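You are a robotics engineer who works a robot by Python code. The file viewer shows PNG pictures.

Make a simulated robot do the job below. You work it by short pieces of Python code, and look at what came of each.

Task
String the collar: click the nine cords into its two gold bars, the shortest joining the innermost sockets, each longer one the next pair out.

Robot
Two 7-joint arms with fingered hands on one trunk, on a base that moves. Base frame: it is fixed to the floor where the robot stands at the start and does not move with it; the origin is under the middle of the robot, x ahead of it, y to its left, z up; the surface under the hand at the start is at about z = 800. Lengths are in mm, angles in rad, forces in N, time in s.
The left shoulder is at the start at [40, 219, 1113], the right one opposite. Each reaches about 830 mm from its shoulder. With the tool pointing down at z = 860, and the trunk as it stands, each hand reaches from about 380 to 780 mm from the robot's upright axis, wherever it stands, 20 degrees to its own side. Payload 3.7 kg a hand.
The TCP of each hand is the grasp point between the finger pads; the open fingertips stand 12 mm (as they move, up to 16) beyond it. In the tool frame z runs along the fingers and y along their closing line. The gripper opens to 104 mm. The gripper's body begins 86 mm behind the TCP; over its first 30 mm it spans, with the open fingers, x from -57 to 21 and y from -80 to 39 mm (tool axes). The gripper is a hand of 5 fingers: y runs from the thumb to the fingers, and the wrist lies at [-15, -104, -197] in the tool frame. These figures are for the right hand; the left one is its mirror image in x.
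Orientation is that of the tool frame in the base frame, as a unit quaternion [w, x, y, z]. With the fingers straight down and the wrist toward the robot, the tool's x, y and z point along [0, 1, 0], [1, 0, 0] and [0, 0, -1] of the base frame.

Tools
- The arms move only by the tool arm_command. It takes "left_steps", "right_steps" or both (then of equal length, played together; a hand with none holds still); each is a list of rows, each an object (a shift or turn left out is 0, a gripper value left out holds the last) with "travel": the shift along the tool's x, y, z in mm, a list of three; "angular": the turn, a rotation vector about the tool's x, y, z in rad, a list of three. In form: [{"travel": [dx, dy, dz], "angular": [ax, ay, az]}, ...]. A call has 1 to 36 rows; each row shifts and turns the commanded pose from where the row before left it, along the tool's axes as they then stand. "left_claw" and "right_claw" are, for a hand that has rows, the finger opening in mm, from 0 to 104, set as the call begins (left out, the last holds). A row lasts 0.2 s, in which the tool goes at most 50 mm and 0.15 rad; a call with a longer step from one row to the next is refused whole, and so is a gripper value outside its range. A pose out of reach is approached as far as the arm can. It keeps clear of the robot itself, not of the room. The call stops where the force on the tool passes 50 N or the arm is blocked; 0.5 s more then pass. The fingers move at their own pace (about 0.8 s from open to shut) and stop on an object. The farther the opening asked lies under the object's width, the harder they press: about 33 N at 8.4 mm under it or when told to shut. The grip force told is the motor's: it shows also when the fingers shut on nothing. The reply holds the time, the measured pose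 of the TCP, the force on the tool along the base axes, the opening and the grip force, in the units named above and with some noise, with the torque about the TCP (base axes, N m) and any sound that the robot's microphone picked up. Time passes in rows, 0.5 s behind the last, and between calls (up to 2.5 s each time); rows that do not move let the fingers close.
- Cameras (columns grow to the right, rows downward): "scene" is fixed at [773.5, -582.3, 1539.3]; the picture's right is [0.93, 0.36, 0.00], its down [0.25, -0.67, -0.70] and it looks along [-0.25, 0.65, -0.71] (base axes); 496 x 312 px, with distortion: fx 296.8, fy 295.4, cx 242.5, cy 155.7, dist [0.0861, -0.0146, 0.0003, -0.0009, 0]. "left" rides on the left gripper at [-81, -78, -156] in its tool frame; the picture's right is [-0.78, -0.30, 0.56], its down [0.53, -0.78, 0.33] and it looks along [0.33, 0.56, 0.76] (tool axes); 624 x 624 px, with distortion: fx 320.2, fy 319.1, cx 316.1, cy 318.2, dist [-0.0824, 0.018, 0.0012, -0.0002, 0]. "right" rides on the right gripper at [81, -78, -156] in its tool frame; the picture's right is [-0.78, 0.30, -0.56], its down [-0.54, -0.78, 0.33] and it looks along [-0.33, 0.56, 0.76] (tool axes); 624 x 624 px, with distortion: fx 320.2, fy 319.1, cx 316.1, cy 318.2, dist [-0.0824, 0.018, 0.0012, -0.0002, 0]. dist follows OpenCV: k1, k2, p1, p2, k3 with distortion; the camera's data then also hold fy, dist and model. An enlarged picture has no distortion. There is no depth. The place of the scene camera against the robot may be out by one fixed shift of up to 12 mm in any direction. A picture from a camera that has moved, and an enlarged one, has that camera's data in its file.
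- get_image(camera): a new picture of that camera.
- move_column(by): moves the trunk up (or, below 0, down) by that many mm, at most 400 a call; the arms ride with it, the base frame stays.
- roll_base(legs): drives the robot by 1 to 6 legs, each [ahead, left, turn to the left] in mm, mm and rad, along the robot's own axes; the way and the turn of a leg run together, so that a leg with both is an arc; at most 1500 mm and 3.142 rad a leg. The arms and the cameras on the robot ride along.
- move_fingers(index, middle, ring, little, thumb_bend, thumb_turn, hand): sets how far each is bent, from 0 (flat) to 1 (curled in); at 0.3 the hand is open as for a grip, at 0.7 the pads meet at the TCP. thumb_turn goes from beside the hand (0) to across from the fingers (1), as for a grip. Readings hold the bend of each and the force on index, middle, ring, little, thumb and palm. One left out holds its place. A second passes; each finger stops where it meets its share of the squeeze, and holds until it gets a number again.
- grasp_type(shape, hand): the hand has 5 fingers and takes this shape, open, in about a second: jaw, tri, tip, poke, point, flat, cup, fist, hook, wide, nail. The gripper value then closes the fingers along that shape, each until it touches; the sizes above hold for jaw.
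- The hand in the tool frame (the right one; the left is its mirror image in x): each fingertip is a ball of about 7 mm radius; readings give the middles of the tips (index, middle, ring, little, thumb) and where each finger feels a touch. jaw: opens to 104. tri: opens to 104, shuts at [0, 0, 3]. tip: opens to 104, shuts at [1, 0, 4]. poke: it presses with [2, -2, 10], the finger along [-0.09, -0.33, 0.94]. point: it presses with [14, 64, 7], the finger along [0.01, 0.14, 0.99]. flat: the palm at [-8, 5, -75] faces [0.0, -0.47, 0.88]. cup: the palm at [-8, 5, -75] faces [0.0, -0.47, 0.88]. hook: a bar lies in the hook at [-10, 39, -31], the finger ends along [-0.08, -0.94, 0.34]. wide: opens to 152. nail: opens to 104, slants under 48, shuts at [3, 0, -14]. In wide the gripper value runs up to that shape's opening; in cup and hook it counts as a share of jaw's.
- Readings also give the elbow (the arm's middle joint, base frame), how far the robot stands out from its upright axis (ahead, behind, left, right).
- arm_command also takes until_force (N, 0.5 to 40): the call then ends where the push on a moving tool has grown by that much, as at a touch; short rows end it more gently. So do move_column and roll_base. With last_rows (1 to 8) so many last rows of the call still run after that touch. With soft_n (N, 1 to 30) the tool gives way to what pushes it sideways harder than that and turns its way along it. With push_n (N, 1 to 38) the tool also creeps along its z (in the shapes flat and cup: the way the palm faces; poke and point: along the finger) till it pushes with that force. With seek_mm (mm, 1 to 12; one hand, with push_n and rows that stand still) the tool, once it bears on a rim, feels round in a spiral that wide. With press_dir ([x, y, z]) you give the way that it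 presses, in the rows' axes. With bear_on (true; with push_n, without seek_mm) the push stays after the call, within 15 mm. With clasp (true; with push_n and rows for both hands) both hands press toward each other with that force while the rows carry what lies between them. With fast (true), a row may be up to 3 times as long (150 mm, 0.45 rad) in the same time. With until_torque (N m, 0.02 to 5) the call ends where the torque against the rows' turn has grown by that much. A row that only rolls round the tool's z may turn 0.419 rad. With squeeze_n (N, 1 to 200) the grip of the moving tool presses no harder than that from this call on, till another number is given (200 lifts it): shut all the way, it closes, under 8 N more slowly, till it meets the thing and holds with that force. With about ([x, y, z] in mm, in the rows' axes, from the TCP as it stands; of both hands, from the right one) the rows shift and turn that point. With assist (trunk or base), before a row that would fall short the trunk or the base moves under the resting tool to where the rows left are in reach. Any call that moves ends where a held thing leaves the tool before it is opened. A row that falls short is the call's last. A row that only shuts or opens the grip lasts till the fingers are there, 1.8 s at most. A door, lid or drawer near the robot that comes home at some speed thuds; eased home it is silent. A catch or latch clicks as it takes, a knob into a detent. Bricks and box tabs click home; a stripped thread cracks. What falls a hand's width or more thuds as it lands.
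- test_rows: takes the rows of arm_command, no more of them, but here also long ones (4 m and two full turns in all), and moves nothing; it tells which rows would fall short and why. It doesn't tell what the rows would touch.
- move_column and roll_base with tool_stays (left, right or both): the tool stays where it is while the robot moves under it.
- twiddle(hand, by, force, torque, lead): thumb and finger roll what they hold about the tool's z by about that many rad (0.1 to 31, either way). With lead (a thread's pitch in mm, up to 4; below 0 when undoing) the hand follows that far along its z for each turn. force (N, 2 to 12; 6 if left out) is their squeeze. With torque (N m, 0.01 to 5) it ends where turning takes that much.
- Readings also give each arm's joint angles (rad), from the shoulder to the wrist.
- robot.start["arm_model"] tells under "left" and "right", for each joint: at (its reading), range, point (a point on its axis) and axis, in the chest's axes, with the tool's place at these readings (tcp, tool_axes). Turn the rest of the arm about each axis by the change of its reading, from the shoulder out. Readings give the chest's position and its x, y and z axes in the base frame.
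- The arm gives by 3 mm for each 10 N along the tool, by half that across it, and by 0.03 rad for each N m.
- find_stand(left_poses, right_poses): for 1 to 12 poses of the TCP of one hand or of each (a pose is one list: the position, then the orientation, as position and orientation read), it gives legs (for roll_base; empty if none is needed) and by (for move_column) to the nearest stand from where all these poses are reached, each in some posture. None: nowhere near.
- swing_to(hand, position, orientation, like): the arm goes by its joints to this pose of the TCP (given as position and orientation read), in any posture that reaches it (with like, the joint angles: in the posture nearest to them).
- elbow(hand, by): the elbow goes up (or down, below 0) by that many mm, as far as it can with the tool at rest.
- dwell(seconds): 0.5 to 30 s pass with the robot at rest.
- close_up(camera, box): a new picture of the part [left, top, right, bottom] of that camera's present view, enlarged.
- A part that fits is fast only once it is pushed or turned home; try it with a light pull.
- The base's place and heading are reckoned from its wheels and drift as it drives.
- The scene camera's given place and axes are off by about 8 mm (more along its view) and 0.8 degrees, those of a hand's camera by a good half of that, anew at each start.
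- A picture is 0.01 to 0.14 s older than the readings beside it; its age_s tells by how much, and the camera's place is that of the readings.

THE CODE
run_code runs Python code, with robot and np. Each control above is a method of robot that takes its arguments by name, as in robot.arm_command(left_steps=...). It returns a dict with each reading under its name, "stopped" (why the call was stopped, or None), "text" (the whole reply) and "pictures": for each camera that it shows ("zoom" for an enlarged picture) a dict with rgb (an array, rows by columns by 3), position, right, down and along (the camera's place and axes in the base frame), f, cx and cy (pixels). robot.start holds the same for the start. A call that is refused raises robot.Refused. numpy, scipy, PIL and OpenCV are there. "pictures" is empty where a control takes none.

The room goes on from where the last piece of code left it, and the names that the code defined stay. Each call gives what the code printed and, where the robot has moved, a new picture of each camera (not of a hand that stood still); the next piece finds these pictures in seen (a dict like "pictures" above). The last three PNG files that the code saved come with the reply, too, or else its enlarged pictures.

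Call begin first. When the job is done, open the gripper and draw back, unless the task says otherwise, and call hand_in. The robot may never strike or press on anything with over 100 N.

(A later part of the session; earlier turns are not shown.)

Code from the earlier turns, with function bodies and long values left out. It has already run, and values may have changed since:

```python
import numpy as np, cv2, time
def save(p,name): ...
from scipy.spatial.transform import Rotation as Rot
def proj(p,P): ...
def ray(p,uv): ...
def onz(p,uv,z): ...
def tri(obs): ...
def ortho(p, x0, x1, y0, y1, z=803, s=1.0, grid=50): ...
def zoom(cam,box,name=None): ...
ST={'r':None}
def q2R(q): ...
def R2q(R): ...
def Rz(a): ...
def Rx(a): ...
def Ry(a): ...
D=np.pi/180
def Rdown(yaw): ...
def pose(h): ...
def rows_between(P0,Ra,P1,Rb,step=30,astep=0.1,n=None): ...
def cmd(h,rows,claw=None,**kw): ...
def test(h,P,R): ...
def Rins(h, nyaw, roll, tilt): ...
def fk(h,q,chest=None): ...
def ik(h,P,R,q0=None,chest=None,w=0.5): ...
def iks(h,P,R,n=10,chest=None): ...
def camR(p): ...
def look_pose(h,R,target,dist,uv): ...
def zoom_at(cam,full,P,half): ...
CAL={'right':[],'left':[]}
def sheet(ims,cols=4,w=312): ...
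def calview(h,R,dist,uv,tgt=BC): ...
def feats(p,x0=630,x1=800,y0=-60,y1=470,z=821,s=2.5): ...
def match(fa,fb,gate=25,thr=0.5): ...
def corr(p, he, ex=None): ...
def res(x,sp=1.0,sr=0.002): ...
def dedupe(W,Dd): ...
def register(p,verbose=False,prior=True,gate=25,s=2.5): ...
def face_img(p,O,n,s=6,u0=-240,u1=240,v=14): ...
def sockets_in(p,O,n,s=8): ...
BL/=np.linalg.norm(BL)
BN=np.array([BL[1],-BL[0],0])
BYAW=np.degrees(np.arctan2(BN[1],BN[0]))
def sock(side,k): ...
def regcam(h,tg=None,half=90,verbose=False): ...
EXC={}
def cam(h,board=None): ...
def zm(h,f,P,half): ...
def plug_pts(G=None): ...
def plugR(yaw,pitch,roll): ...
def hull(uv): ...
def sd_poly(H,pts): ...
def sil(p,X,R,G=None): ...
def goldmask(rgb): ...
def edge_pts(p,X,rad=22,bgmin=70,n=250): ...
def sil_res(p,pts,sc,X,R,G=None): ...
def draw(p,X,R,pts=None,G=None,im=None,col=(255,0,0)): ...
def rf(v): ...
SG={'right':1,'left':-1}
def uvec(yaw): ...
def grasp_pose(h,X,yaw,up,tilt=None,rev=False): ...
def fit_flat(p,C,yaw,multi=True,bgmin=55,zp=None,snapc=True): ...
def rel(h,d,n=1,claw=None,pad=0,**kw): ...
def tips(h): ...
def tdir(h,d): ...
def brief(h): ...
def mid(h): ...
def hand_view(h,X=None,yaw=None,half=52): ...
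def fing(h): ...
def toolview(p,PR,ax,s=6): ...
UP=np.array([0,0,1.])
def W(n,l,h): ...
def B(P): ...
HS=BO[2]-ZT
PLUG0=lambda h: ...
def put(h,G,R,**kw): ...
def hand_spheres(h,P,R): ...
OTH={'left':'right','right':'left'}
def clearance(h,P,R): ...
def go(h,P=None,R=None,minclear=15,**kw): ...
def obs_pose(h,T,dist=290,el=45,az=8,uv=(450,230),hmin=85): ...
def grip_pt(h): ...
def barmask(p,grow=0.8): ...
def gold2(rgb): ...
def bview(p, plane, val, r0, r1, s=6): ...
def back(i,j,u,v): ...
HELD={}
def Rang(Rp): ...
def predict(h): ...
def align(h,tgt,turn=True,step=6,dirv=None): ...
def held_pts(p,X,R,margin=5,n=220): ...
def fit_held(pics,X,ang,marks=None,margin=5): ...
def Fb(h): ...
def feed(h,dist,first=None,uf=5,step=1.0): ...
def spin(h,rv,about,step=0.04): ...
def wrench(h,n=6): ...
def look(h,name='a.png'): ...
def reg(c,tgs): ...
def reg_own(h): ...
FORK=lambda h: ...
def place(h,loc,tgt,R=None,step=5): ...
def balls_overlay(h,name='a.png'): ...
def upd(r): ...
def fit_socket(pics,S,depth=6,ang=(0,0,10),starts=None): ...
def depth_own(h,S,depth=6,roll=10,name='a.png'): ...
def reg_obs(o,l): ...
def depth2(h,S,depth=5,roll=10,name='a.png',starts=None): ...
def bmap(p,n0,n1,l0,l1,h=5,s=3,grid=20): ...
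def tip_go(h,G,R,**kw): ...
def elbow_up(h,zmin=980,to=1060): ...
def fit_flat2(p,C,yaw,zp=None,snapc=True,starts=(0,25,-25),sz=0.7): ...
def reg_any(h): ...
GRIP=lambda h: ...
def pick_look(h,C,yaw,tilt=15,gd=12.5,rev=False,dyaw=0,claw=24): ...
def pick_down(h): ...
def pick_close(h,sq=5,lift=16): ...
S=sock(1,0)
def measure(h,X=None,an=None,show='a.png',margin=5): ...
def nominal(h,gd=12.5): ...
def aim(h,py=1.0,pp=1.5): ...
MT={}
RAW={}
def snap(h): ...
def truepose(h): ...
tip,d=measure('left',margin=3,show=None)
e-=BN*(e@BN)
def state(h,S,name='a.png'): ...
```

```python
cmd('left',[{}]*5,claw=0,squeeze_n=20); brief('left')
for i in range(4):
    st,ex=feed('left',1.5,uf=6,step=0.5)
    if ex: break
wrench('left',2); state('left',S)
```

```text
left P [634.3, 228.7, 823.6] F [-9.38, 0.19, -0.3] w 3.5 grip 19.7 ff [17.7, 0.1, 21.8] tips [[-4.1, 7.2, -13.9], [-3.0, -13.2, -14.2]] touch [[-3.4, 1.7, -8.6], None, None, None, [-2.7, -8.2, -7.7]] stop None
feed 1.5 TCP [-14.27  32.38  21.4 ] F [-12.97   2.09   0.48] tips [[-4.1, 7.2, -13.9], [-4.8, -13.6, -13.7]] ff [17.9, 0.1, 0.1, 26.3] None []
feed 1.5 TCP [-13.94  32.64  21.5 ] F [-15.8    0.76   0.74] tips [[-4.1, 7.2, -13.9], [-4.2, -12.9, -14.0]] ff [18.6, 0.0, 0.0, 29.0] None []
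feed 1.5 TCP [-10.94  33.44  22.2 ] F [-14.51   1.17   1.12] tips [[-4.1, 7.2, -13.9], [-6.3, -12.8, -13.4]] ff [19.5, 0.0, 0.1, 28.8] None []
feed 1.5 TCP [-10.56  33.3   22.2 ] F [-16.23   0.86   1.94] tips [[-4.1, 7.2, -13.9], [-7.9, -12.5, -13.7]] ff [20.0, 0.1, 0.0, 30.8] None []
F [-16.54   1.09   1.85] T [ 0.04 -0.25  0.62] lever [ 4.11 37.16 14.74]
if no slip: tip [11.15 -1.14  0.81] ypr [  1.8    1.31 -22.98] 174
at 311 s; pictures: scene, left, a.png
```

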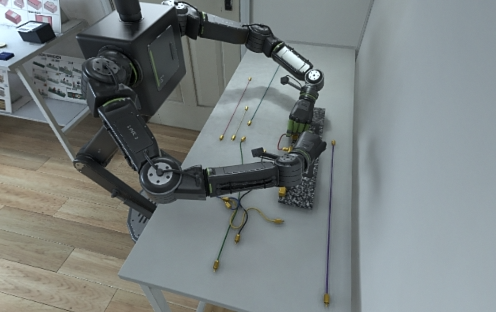

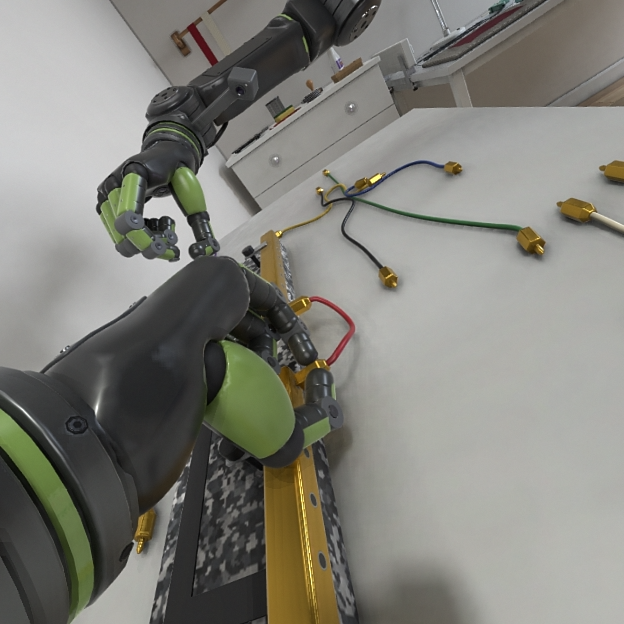

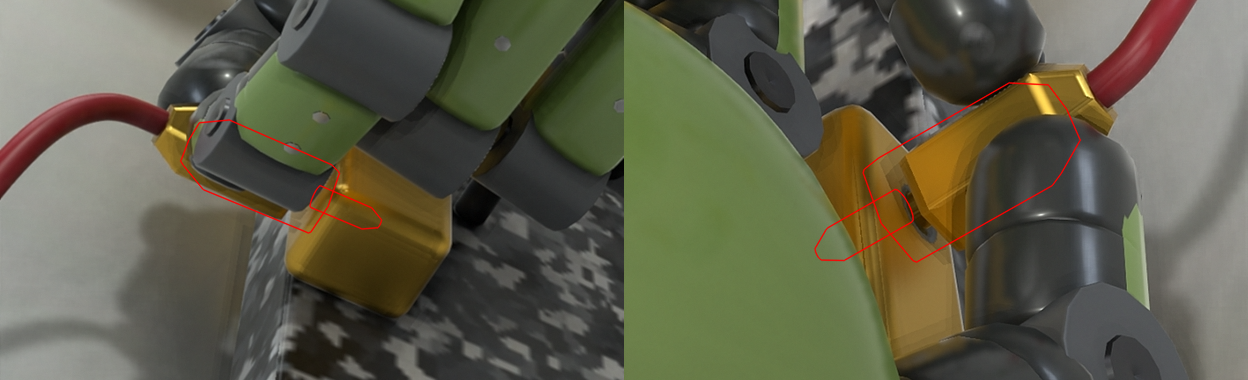

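```python
def grip_tool(h):
    H=HELD[h]; d=H['Rt'][:,0]; t=(H['Xt'][0]-3.7*SG[h])/d[0]; return H['Xt']-t*d
def centre(h,S,tol=0.45,n=3,R=None,dn=0):
    g=grip_tool(h)
    for i in range(n+1):
        reg_own(h); Pt,Rt=truepose(h); G=Pt+Rt@g; e=B(G)-B(S)
        if (R is None and np.hypot(e[1],e[2])<tol) or i==n: break
        place(h,g,S+BN*(e[0]+dn),R,step=3); R=None; dn=0
    print('grip pt',e,'F',Fb(h)); return e
rel('left',-7*BN,n=5,pad=3); print(Fb('left'))
reg_own('left'); Pt,Rt=truepose('left'); print(Rt.T@BN,Rt.T@UP)
centre('left',S,R=Rins('left',BYAW,22,2))
v=depth2('left',S,6.5,roll=-22)
```

```text
[-3.77 -0.1  -1.34]
[ 0.99 -0.04 -0.16] [-0.13  0.37 -0.92]
grip pt [-14.25   0.19  -0.09] F [-2.79  0.24 -4.03]
depth 7.17 yaw -2.9 pitch -0.3 roll -17 [-0.02 -0.13] [82, 86] reg 1062 222 fork [-13.72   2.42   5.32]
at 316 s; pictures: scene, left, a.png
```

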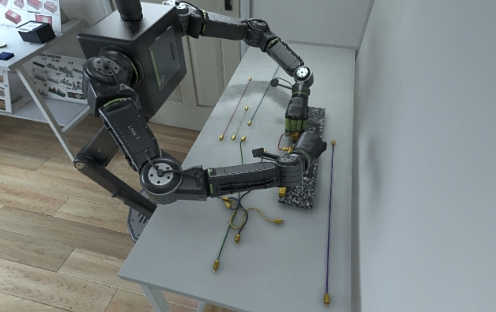

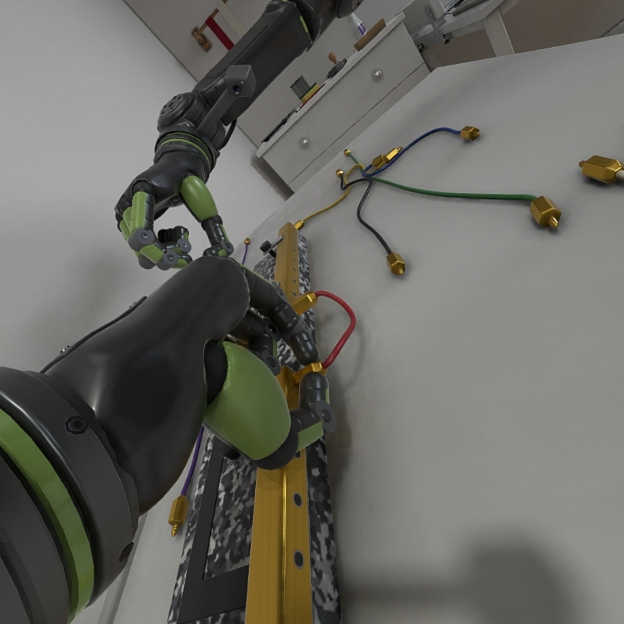

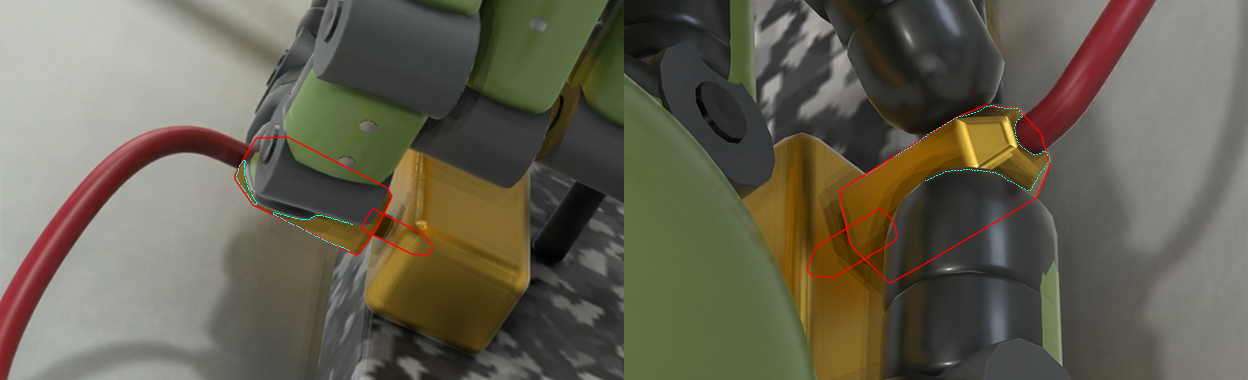

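```python
for i in range(5):
    st,ex=feed('left',1.5,uf=6,step=0.5,first=-0.5*UP if i==0 else None)
    if ex or Fb('left')[0]<-13: break
wrench('left',2); v=depth2('left',S,7.5,roll=-22)
```

```text
feed 1.5 TCP [-9.74 32.42 22.3 ] F [-4.14 -0.02 -2.87] tips [[-4.7, 7.7, -12.2], [-3.8, -13.3, -12.7]] ff [19.4, 0.1, 0.0, 19.7] None []
feed 1.5 TCP [-9.55 32.3  22.2 ] F [-5.93 -0.6  -2.44] tips [[-4.7, 7.7, -12.2], [-3.8, -13.3, -12.7]] ff [19.7, 0.0, 0.1, 19.7] None []
   >> heard: snap
feed 1.5 TCP [-8.59 30.89 21.6 ] F [-5.64 -1.52 -1.7 ] tips [[-3.2, 6.6, -13.7], [-5.2, -12.5, -13.5]] ff [19.9, 0.0, 0.1, 19.2] None ['heard: snap']
F [-5.53 -1.61 -1.86] T [ 0.02 -0.01  0.  ] lever [-0.63 -1.21  2.94]
depth 8.17 yaw 6.7 pitch -2.8 roll -22 [-0.12 -0.06] [74, 81] reg 988 191 fork [-10.97  -0.42   5.94]
at 322 s; pictures: scene, left, a.png
```

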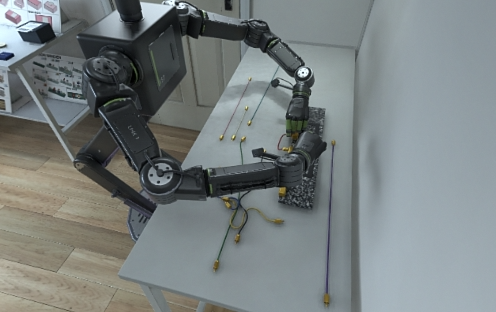

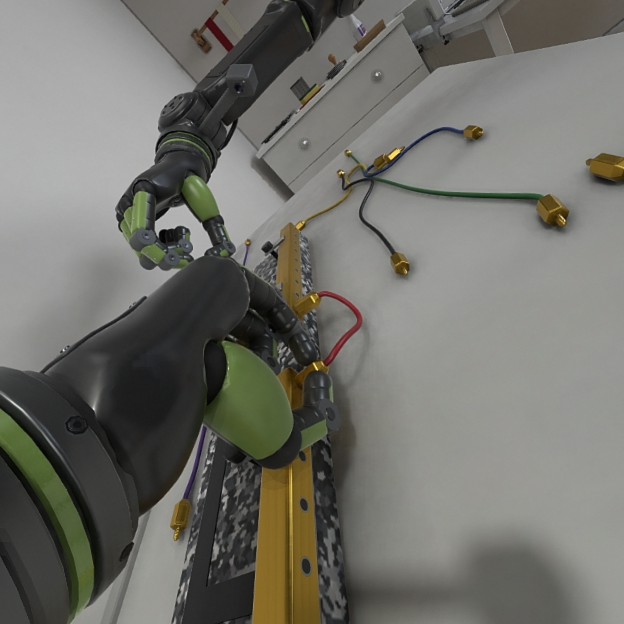

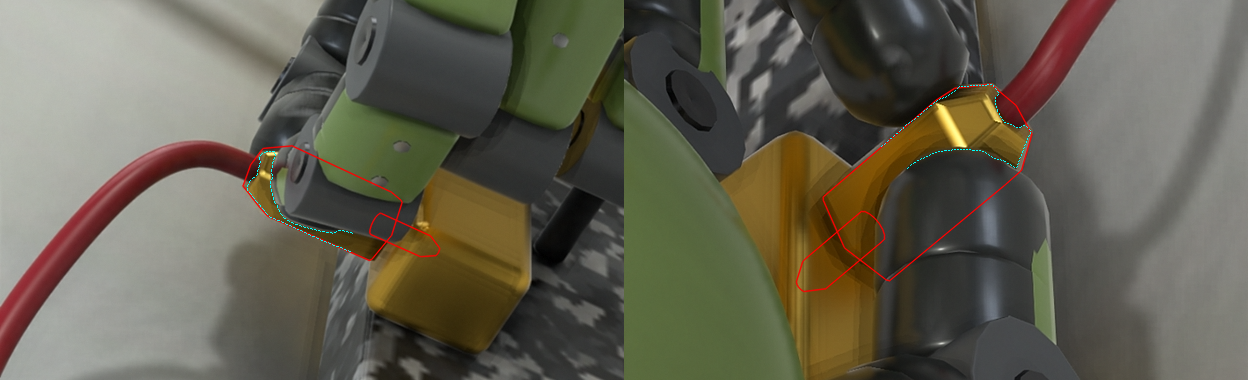

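```python
def pull_release(h,S,openw=14):
    F=Fb(h); rel(h,BN*min(0,F[0])*0.55+0.35*(F[1]*BL+F[2]*UP),n=3,pad=3); fs=[Fb(h)[0]]
    for i in range(6):
        if Fb(h)[0]>2.2: break
        rel(h,-0.8*BN,n=1,pad=3); fs.append(Fb(h)[0])
    print('pull',np.round(fs,1))
    rel(h,BN*max(0,Fb(h)[0])*0.4,n=1,pad=1)
    cmd(h,[{}]*3,claw=openw); print('open',Fb(h),ST['r'][h+'_finger forces'])
    P0,R=pose(h)
    r=rel(h,-4*BN-3*R[:,2],n=2,until_force=5); r=rel(h,-10*BN-14*R[:,2],n=3,until_force=5); 
    if r['stopped']: print(r['stopped']); return
    rel(h,-10*BN+40*UP,n=3,pad=1)
pull_release('left',S)
go('left',W(-90,170,150),Rins('left',BYAW+30,0,0),fix=0)
Po,Ro,info=obs_pose('right',W(0,0,HS),dist=290,el=58,az=0,uv=(480,300)); go('right',Po,Ro,fix=0); cmd('right',[{}]*2)
fo,no=reg_obs('right',0); p=zm('right',fo,W(-20,0,HS),75); save(bmap(p,-75,25,-70,70,h=HS,s=6),'a.png')
for s_ in (-1,1):
    a=zm('right',fo,sock(s_,0)-10*BN,52); v,inl,ims=fit_socket([a],sock(s_,0),8,(0,0,0 if s_<0 else -22)); print(v,inl)
```

```text
pull [-0.4  1.9  3.8]
open [ 0.13  0.08 -0.75] [0.0, 0.0, 0.0, 0.0, 1.1, 0.0]
[ 7.71 -0.85  2.43  0.79 -0.36 -0.18] [196]
[  8.05  -5.06   7.91 -25.76  -0.2   -0.18] [220]
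at 336 s; pictures: scene, right, left, a.png
```

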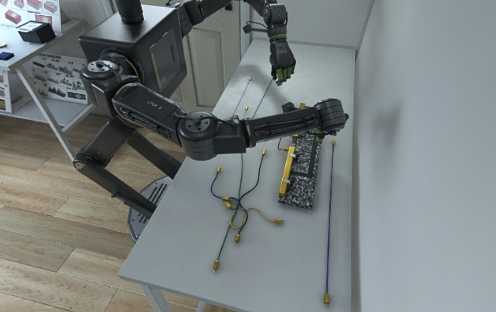

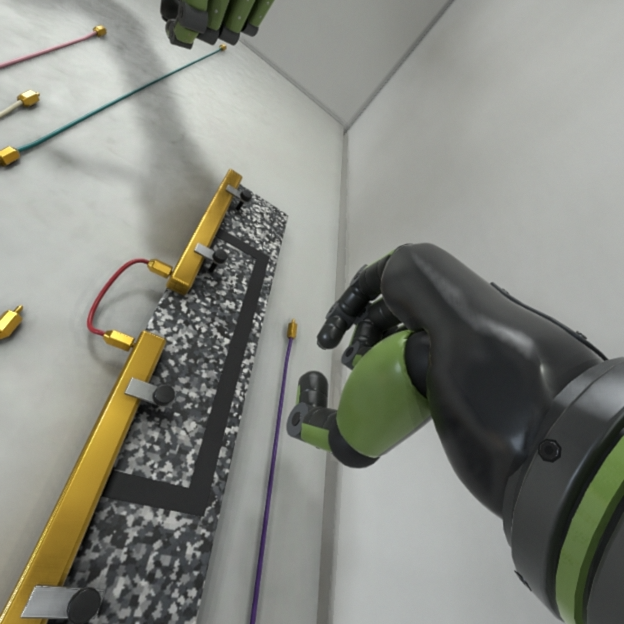

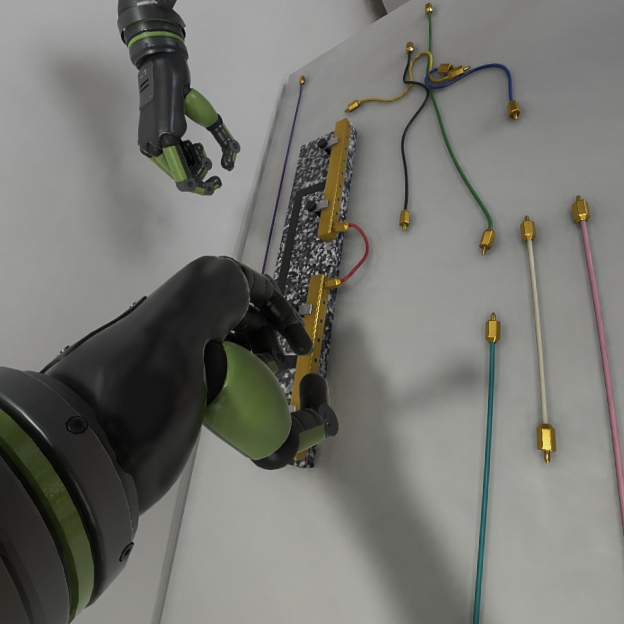

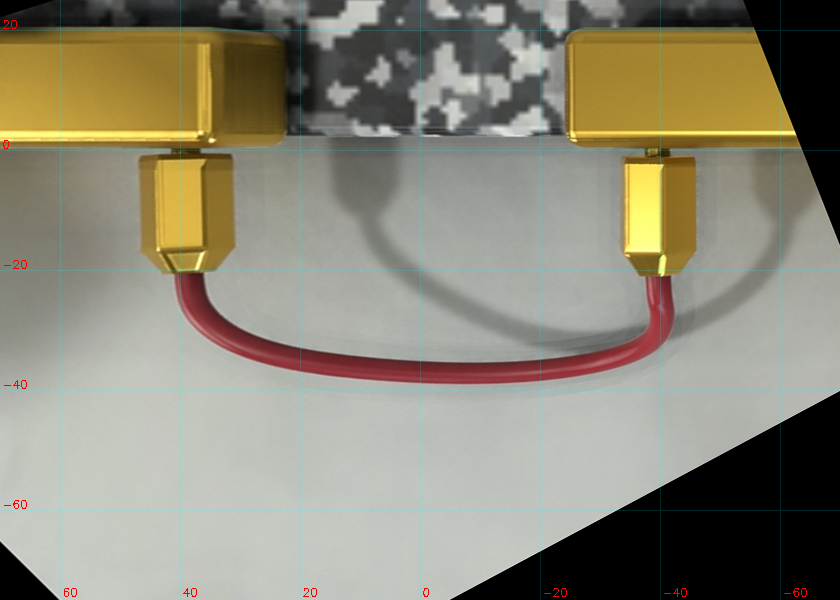

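```python
def park(h):
    s=SG[h]; P0,R=pose(h)
    if B(P0)[2]<140: go(h,P0+UP*(140-B(P0)[2]),None,fix=0)
    go(h,W(-60,-s*330,210),Rdown(BYAW+s*35),fix=0); elbow_up(h)
park('right')
im=pick_look('left',W(-81,-45,5),BYAW+88,tilt=5,gd=10,claw=22)
im2=pick_down('left'); save(np.hstack([im,im2])[100:520],'a.png'); print(ST['r']['left_joint angles'],ST['r']['left_elbow'])
```

```text
plug [-81.81 -39.47   5.05] yaw 88.5 score 0.79 reg 819 [-0.46  1.57  1.65]
low: plug [-81.65 -39.57   5.23] 89.3 score 0.55 reg 429 err along -0.9 across -0.3 z -4.9
low: plug [-81.61 -39.55   5.21] 89.3 score 0.52 reg 430 err along 0.6 across 0.1 z -5.9
[1.6, 0.059, -1.986, 1.778, 0.866, -1.382, 1.861] [465.9, 400.6, 1117.7]
at 347 s; pictures: scene, right, left, a.png
```

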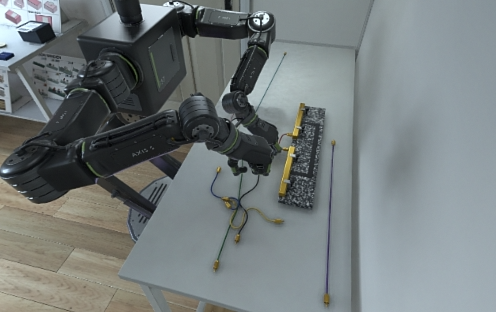

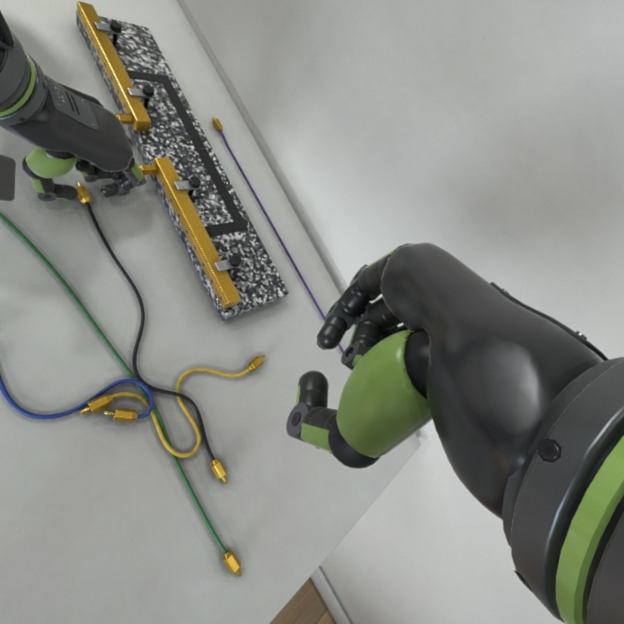

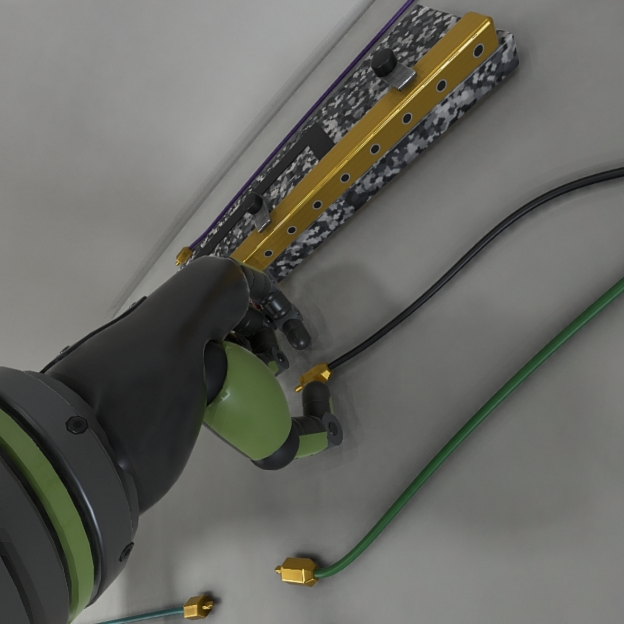

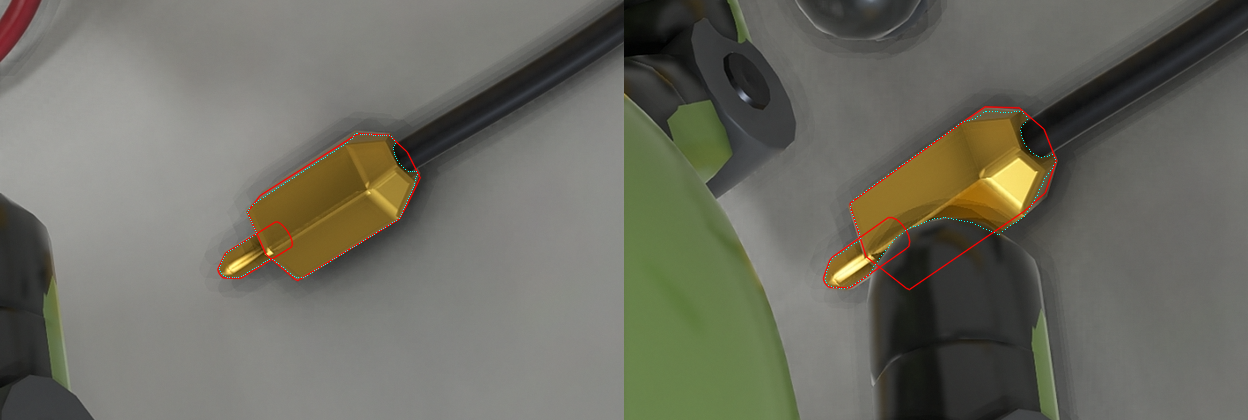

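```python
a,b=pick_close('left')
def holding(h):
    f=ST['r'][h+'_finger forces']; t=ST['r'][h+'_fingertips']; return f[0]>1 and f[4]>1 and t[0][1]-t[4][1]>17
assert holding('left')
cmd('left',[{}]*4,claw=0,squeeze_n=10)
Rl=Rins('left',BYAW+75,0,0)
put('left',W(-90,-70,100),Rl,step=12,fix=0); put('left',W(-90,-110,230),Rl,step=12,fix=0); put('left',W(-90,-110,330),Rl,step=10,fix=0); brief('left')
```

```text
left P [581.0, 141.3, 794.5] F [0.64, 0.07, 2.95] w 8.5 grip 5.2 ff [5.8, 0.0, 4.3] tips [[-3.8, 9.0, -14.3], [-3.0, -12.7, -14.8]] touch [[-4.7, 7.3, -10.6], None, None, None, [-2.8, -8.1, -11.5]] stop None
left P [580.5, 141.9, 808.2] F [-0.22, -0.13, -0.11] w 5.1 grip 4.5 ff [3.7, 0.1, 3.8] tips [[-3.6, 9.6, -13.4], [-3.0, -12.7, -14.8]] touch [[-0.8, 3.0, -9.6], None, None, None, [-1.1, -8.0, -9.0]] stop None
left P [579.4, 82.1, 1121.0] F [-0.4, 0.9, 0.0] w 4.9 grip 9.9 ff [10.2, 0.0, 10.5] tips [[-4.7, 8.1, -14.1], [-3.1, -11.3, -15.0]] touch [[-2.1, 3.1, -9.3], None, None, None, [-2.4, -6.8, -10.0]] stop None
at 362 s; pictures: scene, left, 753_zoom.png, 756_zoom.png
```

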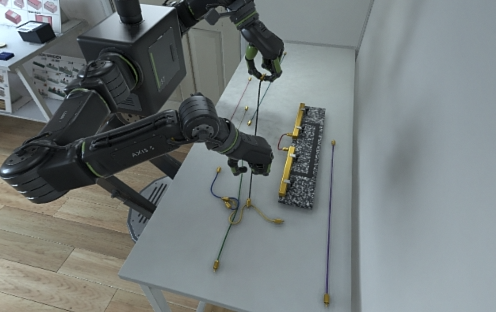

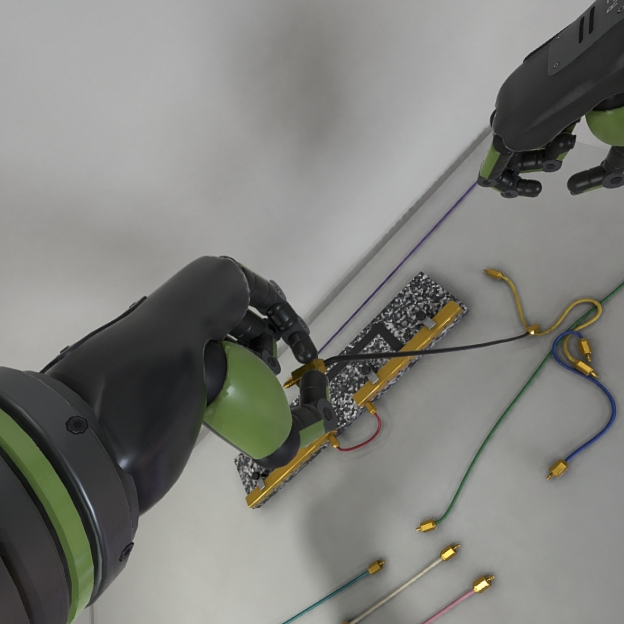

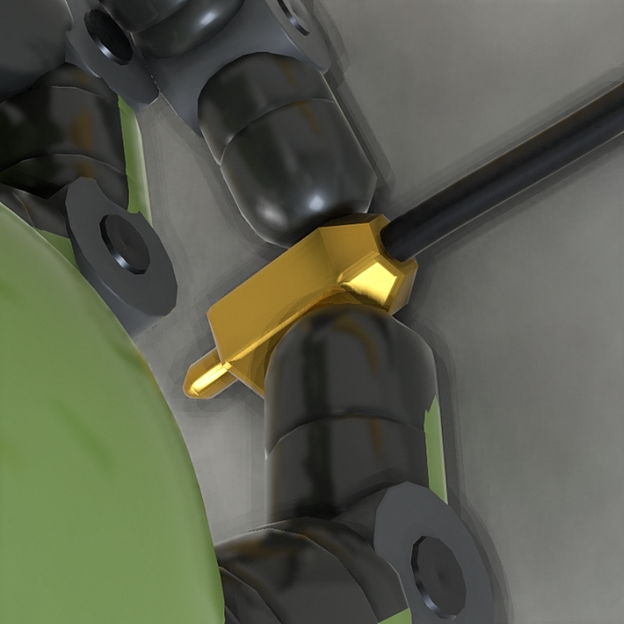

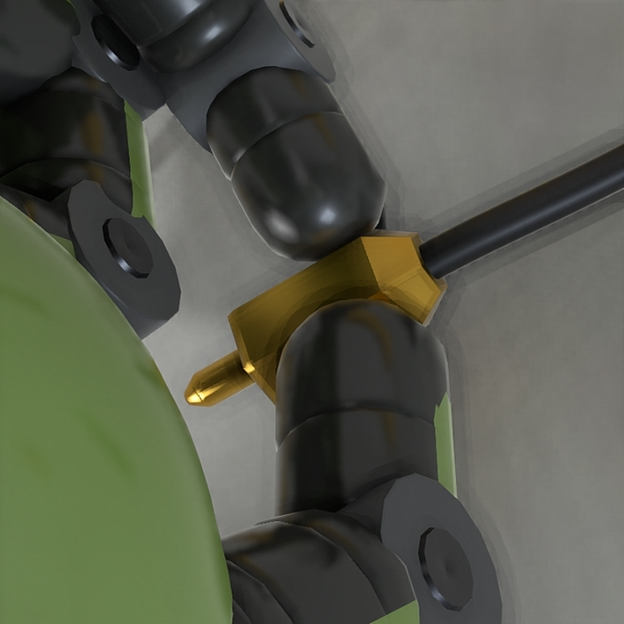

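```python
put('left',W(-88,-150,355),Rl,step=8,fix=0); put('left',W(-88,-140,385),Rl,step=6,fix=0); cmd('left',[{}]*5)
put('left',W(-95,0,375),Rl,step=10,fix=0)
Rl2=Rins('left',BYAW+90,0,0)
put('left',W(-80,330,350),Rl2,step=15,fix=0); elbow_up('left'); brief('left')
print(test('left',W(-50,700,10),Rins('left',BYAW+100,0,0))['text'][:200])
save(snap('scene'),'a.png')
```

```text
go left err 3.0 mm 0.012 rad t: 365.2
left P [541.6, 521.3, 1141.5] F [0.8, -0.1, -0.4] w 4.8 grip 9.8 ff [10.5, 0.0, 10.3] tips [[-4.7, 8.1, -14.1], [-1.3, -12.2, -14.6]] touch [[-0.8, 3.2, -9.5], None, None, None, [-2.1, -6.7, -10.8]] stop None
every row is in reach
left fingertips at the last pose, as now bent (base frame): [[545.0, 884.0, 826.0], [532.0, 893.0, 871.0], [526.0, 909.0, 877.0], [521.0, 920.0, 882.0], [526.0, 881.0, 827.0]]
at 376 s; pictures: scene, left, a.png
```

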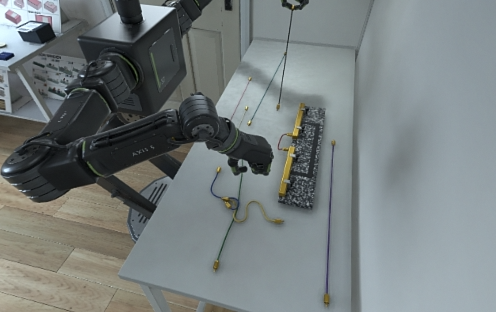

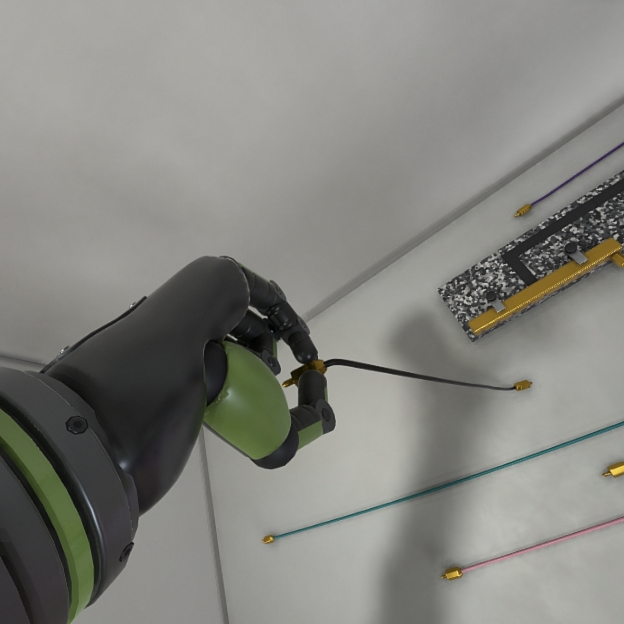

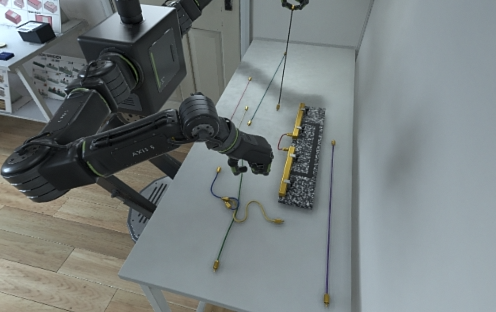

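```python
def lay_down(h,openw=24):
    rel(h,[0,0,-24],n=16,until_force=2); st=ST['r']['stopped']; print('down',B(grip_pt(h)),bool(st))
    rel(h,[0,0,0.5]); cmd(h,[{}]*4,claw=openw); rel(h,[0,0,12],n=3); rel(h,[0,0,60],n=3)
Rl3=Rins('left',BYAW+88,0,0)
put('left',W(-60,520,190),Rl3,step=15,fix=0); put('left',W(-40,660,20),Rl3,step=15,fix=0); elbow_up('left'); lay_down('left')
go('left',W(-150,300,150),Rins('left',BYAW+80,0,0),fix=0); elbow_up('left')
print(test('left',W(-206,190,0),Rins('left',BYAW+90,0,0))['text'][:400])
save(snap('scene'),'a.png')
```

```text
go left err 4.9 mm 0.012 rad t: 381.4
go left err 3.5 mm 0.004 rad t: 384.9
down [-41.15 661.99   4.39] True
left hand would fall short: row 2, 3, 4, 5 (row 2: joint 4 at its end (1 is at the shoulder); short by 20.0 mm and 0.017 rad; the last pose is in reach with the trunk moved by 50.0 mm; with assist the robot looks for a place from which the rows are in reach)
left fingertips at the last pose, as now bent (base frame): [[448.0, 365.0, 816.0], [425.0, 374.0, 850.0], [419.0, 389.0, 857.0], [417.0, 400
at 396 s; pictures: scene, left, a.png
```

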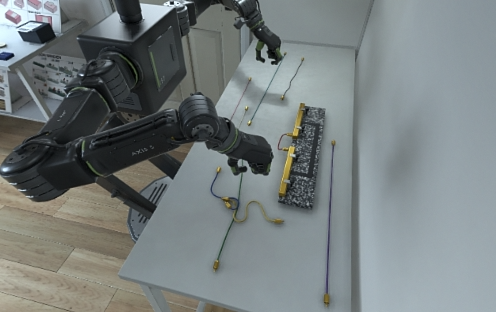

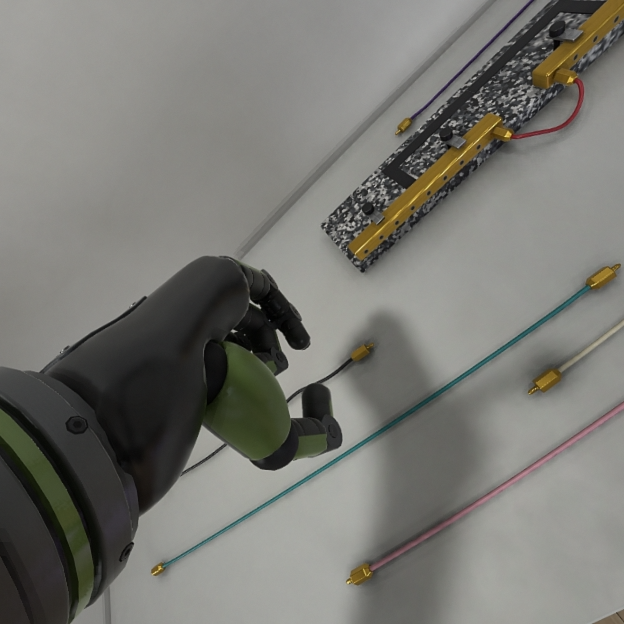

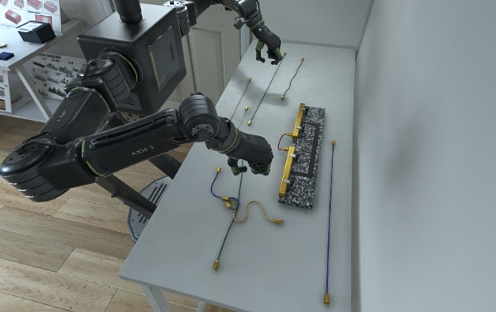

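```python
c=np.array(ST['r']['chest position']); C=np.array(ST['r']['chest axes']).T
for back_ in (80,):
    ch=(c-back_*BN,C)
    for h,side in (('right',-1),('left',1)):
        for k in (1,4,8):
            R=Rins(h,BYAW,24,-9); P=sock(side,k)-14*BN-R@PLUG0(h)
            q,e,m,el=ik(h,P,R,np.array([1.2,0.7,-1.4,1.4,2.2,-0.9,-1.4]),ch); print(h,k,q,round(e,1),round(m,2),el)
    for h,P,y in (('left',W(-206,190,0),90),('left',W(-248,418,0),90),('right',W(-249,-8,0),-90)):
        q,e,m,el=ik(h,P,Rins(h,BYAW+y,0,0),np.array([1.6,0.5,-1.9,2.2,0.7,-1.4,1.5]),ch); print(h,q,round(e,1),round(m,2),el)
r=upd(robot.roll_base(legs=[[-80,0,0]])); print(r['robot x, y, heading'],r['stopped'])
im=pick_look('left',W(-206,190,5),BYAW+90,tilt=0,gd=12,claw=21)
im2=pick_down('left'); save(np.hstack([im,im2])[100:520],'a.png'); print(ST['r']['left_joint angles'],ST['r']['left_elbow'])
```

```text
right 1 [ 1.28  0.08 -1.09  0.13  2.15 -1.54 -1.65] 2.5 0.1 [ 423.23  -52.34 1034.5 ]
right 4 [ 1.29  0.19 -1.18  0.13  2.24 -1.62 -1.71] 6.3 0.1 [ 424.41  -87.26 1035.3 ]
right 8 [ 1.29  0.34 -1.3   0.13  2.35 -1.72 -1.79] 20.7 0.1 [ 420.48 -132.52 1038.18]
left 1 [ 1.28  0.07 -1.09  0.13  2.15 -1.54 -1.66] 4.2 0.1 [ 375.78  393.79 1035.2 ]
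left 4 [ 1.29  0.18 -1.19  0.13  2.25 -1.62 -1.71] 8.0 0.1 [ 369.91  428.17 1036.  ]
left 8 [ 1.3   0.33 -1.34  0.13  2.4  -1.71 -1.8 ] 22.4 0.1 [ 356.97  471.65 1038.87]
left [ 1.27  1.02 -1.72  2.33  0.51 -1.29  1.5 ] 0.0 0.18 [ 214.68  635.21 1060.17]
left [ 0.58  1.76 -1.15  2.17  0.76 -0.52  0.96] 0.0 0.35 [  21.99  669.18 1156.1 ]
right [ 1.41  0.3  -1.89  2.22  0.64 -1.66  2.01] 0.0 0.29 [ 427.46 -120.75 1061.98]
[54.0, 135.8, 0.107] None
go left err 3.3 mm 0.008 rad t: 399.0
plug [-206.28  193.98    5.24] yaw 89.4 score 0.75 reg 817 [ 1.26 -1.4   2.8 ]
low: plug [-206.14  193.72    5.21] 90.1 score 0.58 reg 411 err along -0.7 across -1.1 z -5.8
low: plug [-206.15  193.73    5.2 ] 90.2 score 0.57 reg 434 err along -0.2 across -0.3 z -6.0
[1.178, 1.021, -1.62, 2.327, 0.511, -1.314, 1.456] [210.1, 634.9, 1043.8]
at 403 s; pictures: scene, right, left, a.png
```

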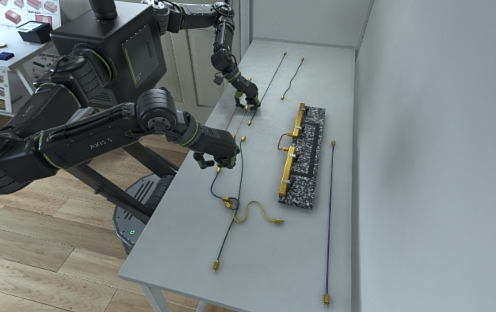

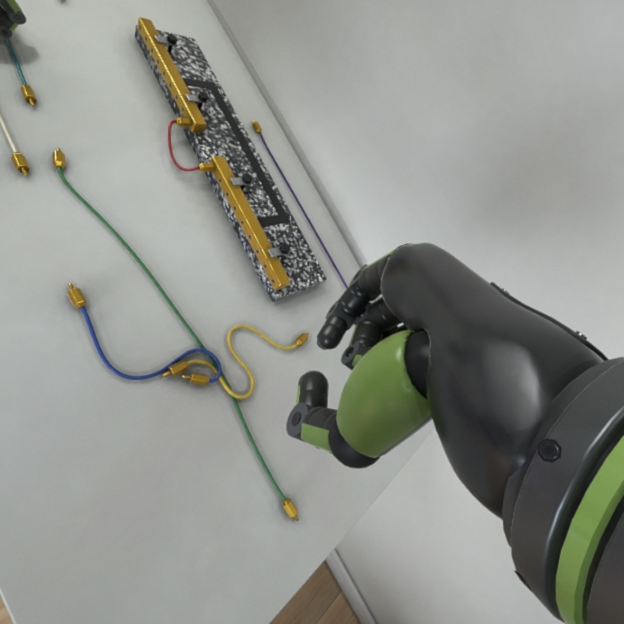

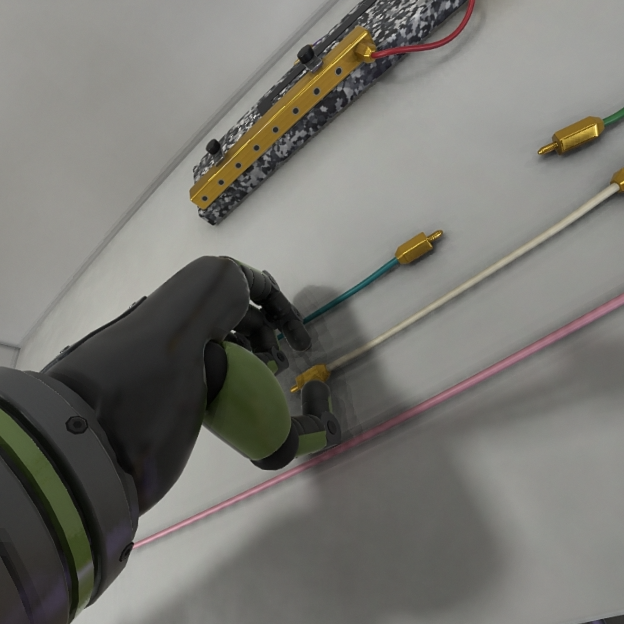

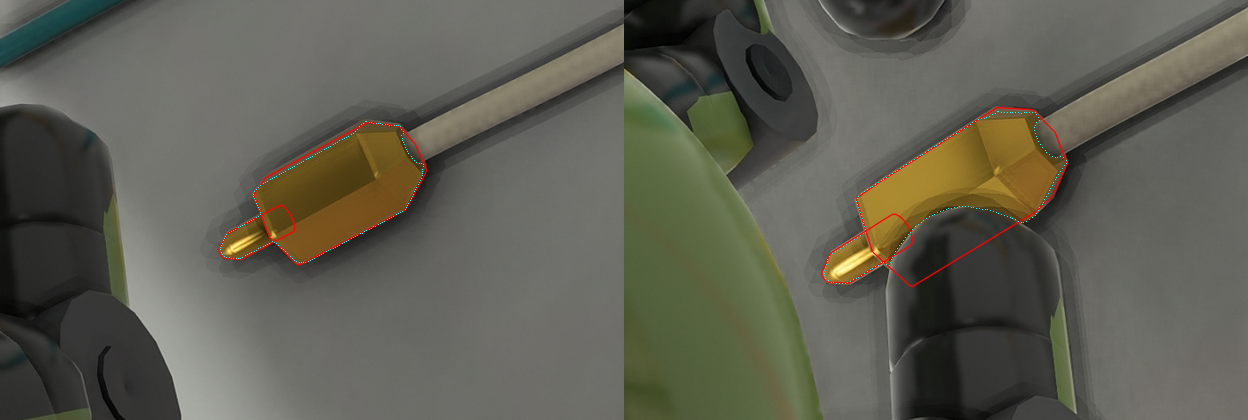

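```python
a,b=pick_close('left'); assert holding('left')
cmd('left',[{}]*4,claw=0,squeeze_n=10); c_=hand_view('left')
Rl=Rins('left',BYAW+80,0,0)
put('left',W(-206,150,100),Rl,step=12,fix=0); put('left',W(-206,60,190),Rl,step=10,fix=0); put('left',W(-200,30,245),Rl,step=8,fix=0); brief('left')
r=upd(robot.roll_base(legs=[[80,0,0]])); print(r['robot x, y, heading'],r['stopped']); brief('left')
save(np.hstack([b,c_])[100:520],'a.png')
```

```text
left P [429.6, 363.9, 792.6] F [0.57, 0.44, 2.8] w 8.1 grip 5.3 ff [3.4, 0.1, 3.5] tips [[-3.9, 10.4, -13.5], [-2.4, -12.8, -14.4]] touch [[-4.2, 4.8, -12.4], None, None, None, [-2.4, -7.9, -12.3]] stop None
left P [430.2, 363.5, 807.1] F [-0.03, -0.2, -0.23] w 7.8 grip 4.9 ff [3.4, 0.0, 3.3] tips [[-3.9, 10.4, -13.5], [-2.4, -12.8, -14.4]] touch [[-3.6, 5.5, -12.4], None, None, None, [-2.4, -7.1, -12.0]] stop None
left P [453.4, 209.6, 1037.8] F [0.0, -0.1, -0.3] w 4.9 grip 9.6 ff [8.6, 0.0, 8.7] tips [[-5.3, 8.3, -13.9], [-3.3, -12.5, -15.3]] touch [[-1.9, 2.2, -8.9], None, None, None, [-4.7, -6.9, -10.1]] stop None
[133.7, 145.5, 0.105] None
left P [534.7, 218.0, 1037.7] F [0.3, -0.8, -0.2] w 4.9 grip 9.6 ff [8.6, 0.2, 8.6] tips [[-5.3, 8.3, -13.9], [-3.3, -12.5, -15.3]] touch [[-2.3, 3.0, -8.9], None, None, None, [-3.7, -7.2, -9.7]] stop None
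at 420 s; pictures: scene, right, left, a.png
```

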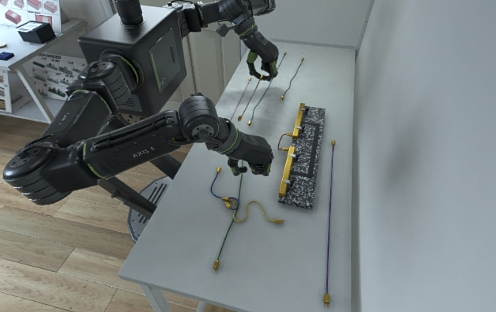

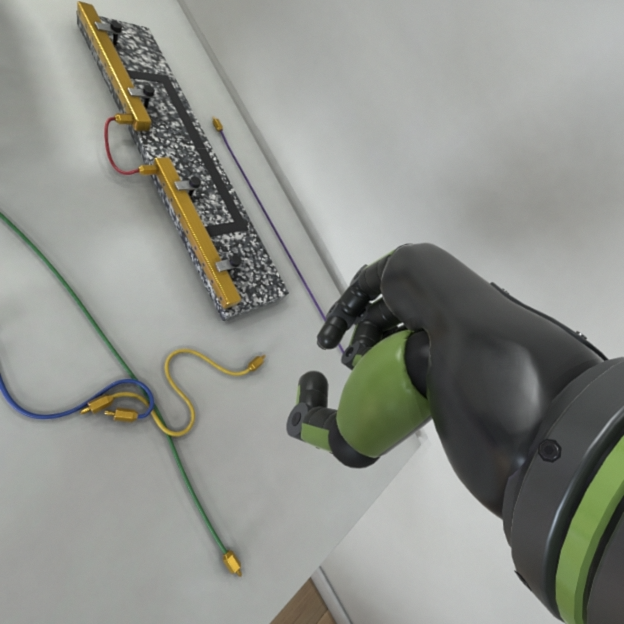

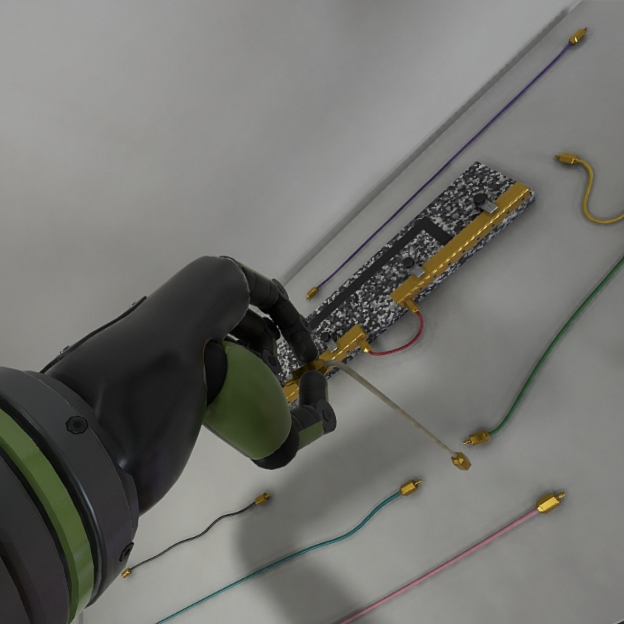

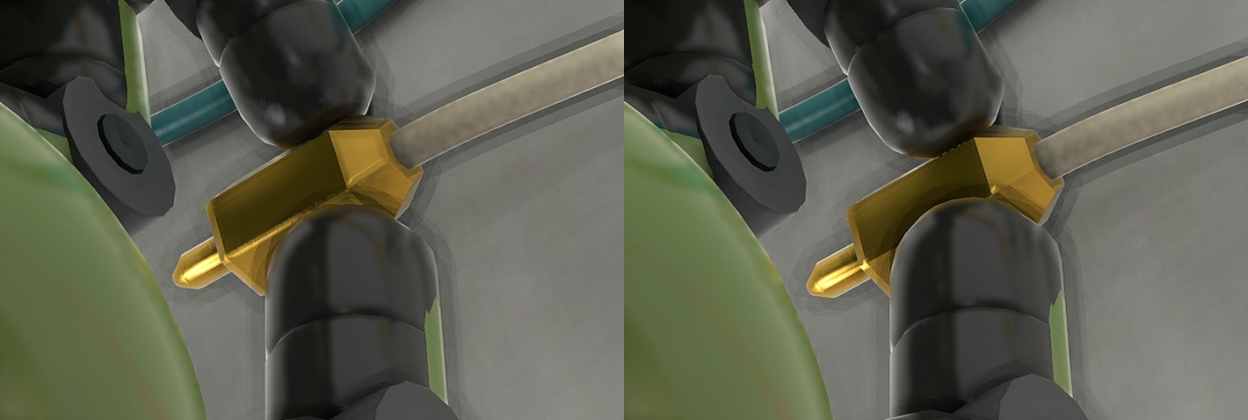

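```python
ROLL=25
def to_socket(h,k,via=None,gd=12.5):
    s=-SG[h]; S=sock(s,k); l=B(S)[1]; o=OTH[h]
    if via is not None: put(h,via,Rins(h,BYAW+s*35,10,0),step=10,astep=0.08,fix=0)
    put(h,W(-48,l,HS+6),Rins(h,BYAW-s*3,ROLL,-7),step=10,astep=0.08,fix=0); elbow_up(h,940,1020)
    Po,Ro,info=obs_pose(o,S-18*BN,dist=300,el=28,az=8,uv=(470,260),hmin=80)
    P0,_=pose(o); go(o,Po+[0,0,50],Ro,fix=0); go(o,Po,Ro,fix=0); elbow_up(o,940,1020); cmd(h,[{}]*2); brief(h)
    measure(h,*nominal(h,gd)); return S
put('left',W(-95,-150,235),Rl,step=12,fix=0); cmd('left',[{}]*5)
put('left',W(-95,-135,200),Rl,step=7,fix=0); put('left',W(-95,-80,175),Rl,step=8,fix=0); put('left',W(-95,10,110),Rins('left',BYAW+60,0,0),step=10,fix=0)
S=to_socket('left',1,via=W(-85,55,55),gd=12.5)
```

```text
go left err 3.4 mm 0.007 rad t: 429.7
left P [601.3, 245.6, 831.1] F [-0.03, -0.22, -0.32] w 4.2 grip 10.1 ff [9.0, 0.0, 8.8] tips [[-4.5, 8.6, -13.1], [-2.7, -12.0, -15.6]] touch [[-1.2, 2.8, -9.0], None, None, None, [-3.5, -7.5, -10.4]] stop None
tip [-25.98  57.16  38.01] ypr [ -5.08   0.55 -20.79] inl [149, 116] reg 1234 205 in tool [  7.35   0.18 -10.31] [ 0.99  0.03 -0.12]
at 444 s; pictures: scene, right, left, a.png
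```

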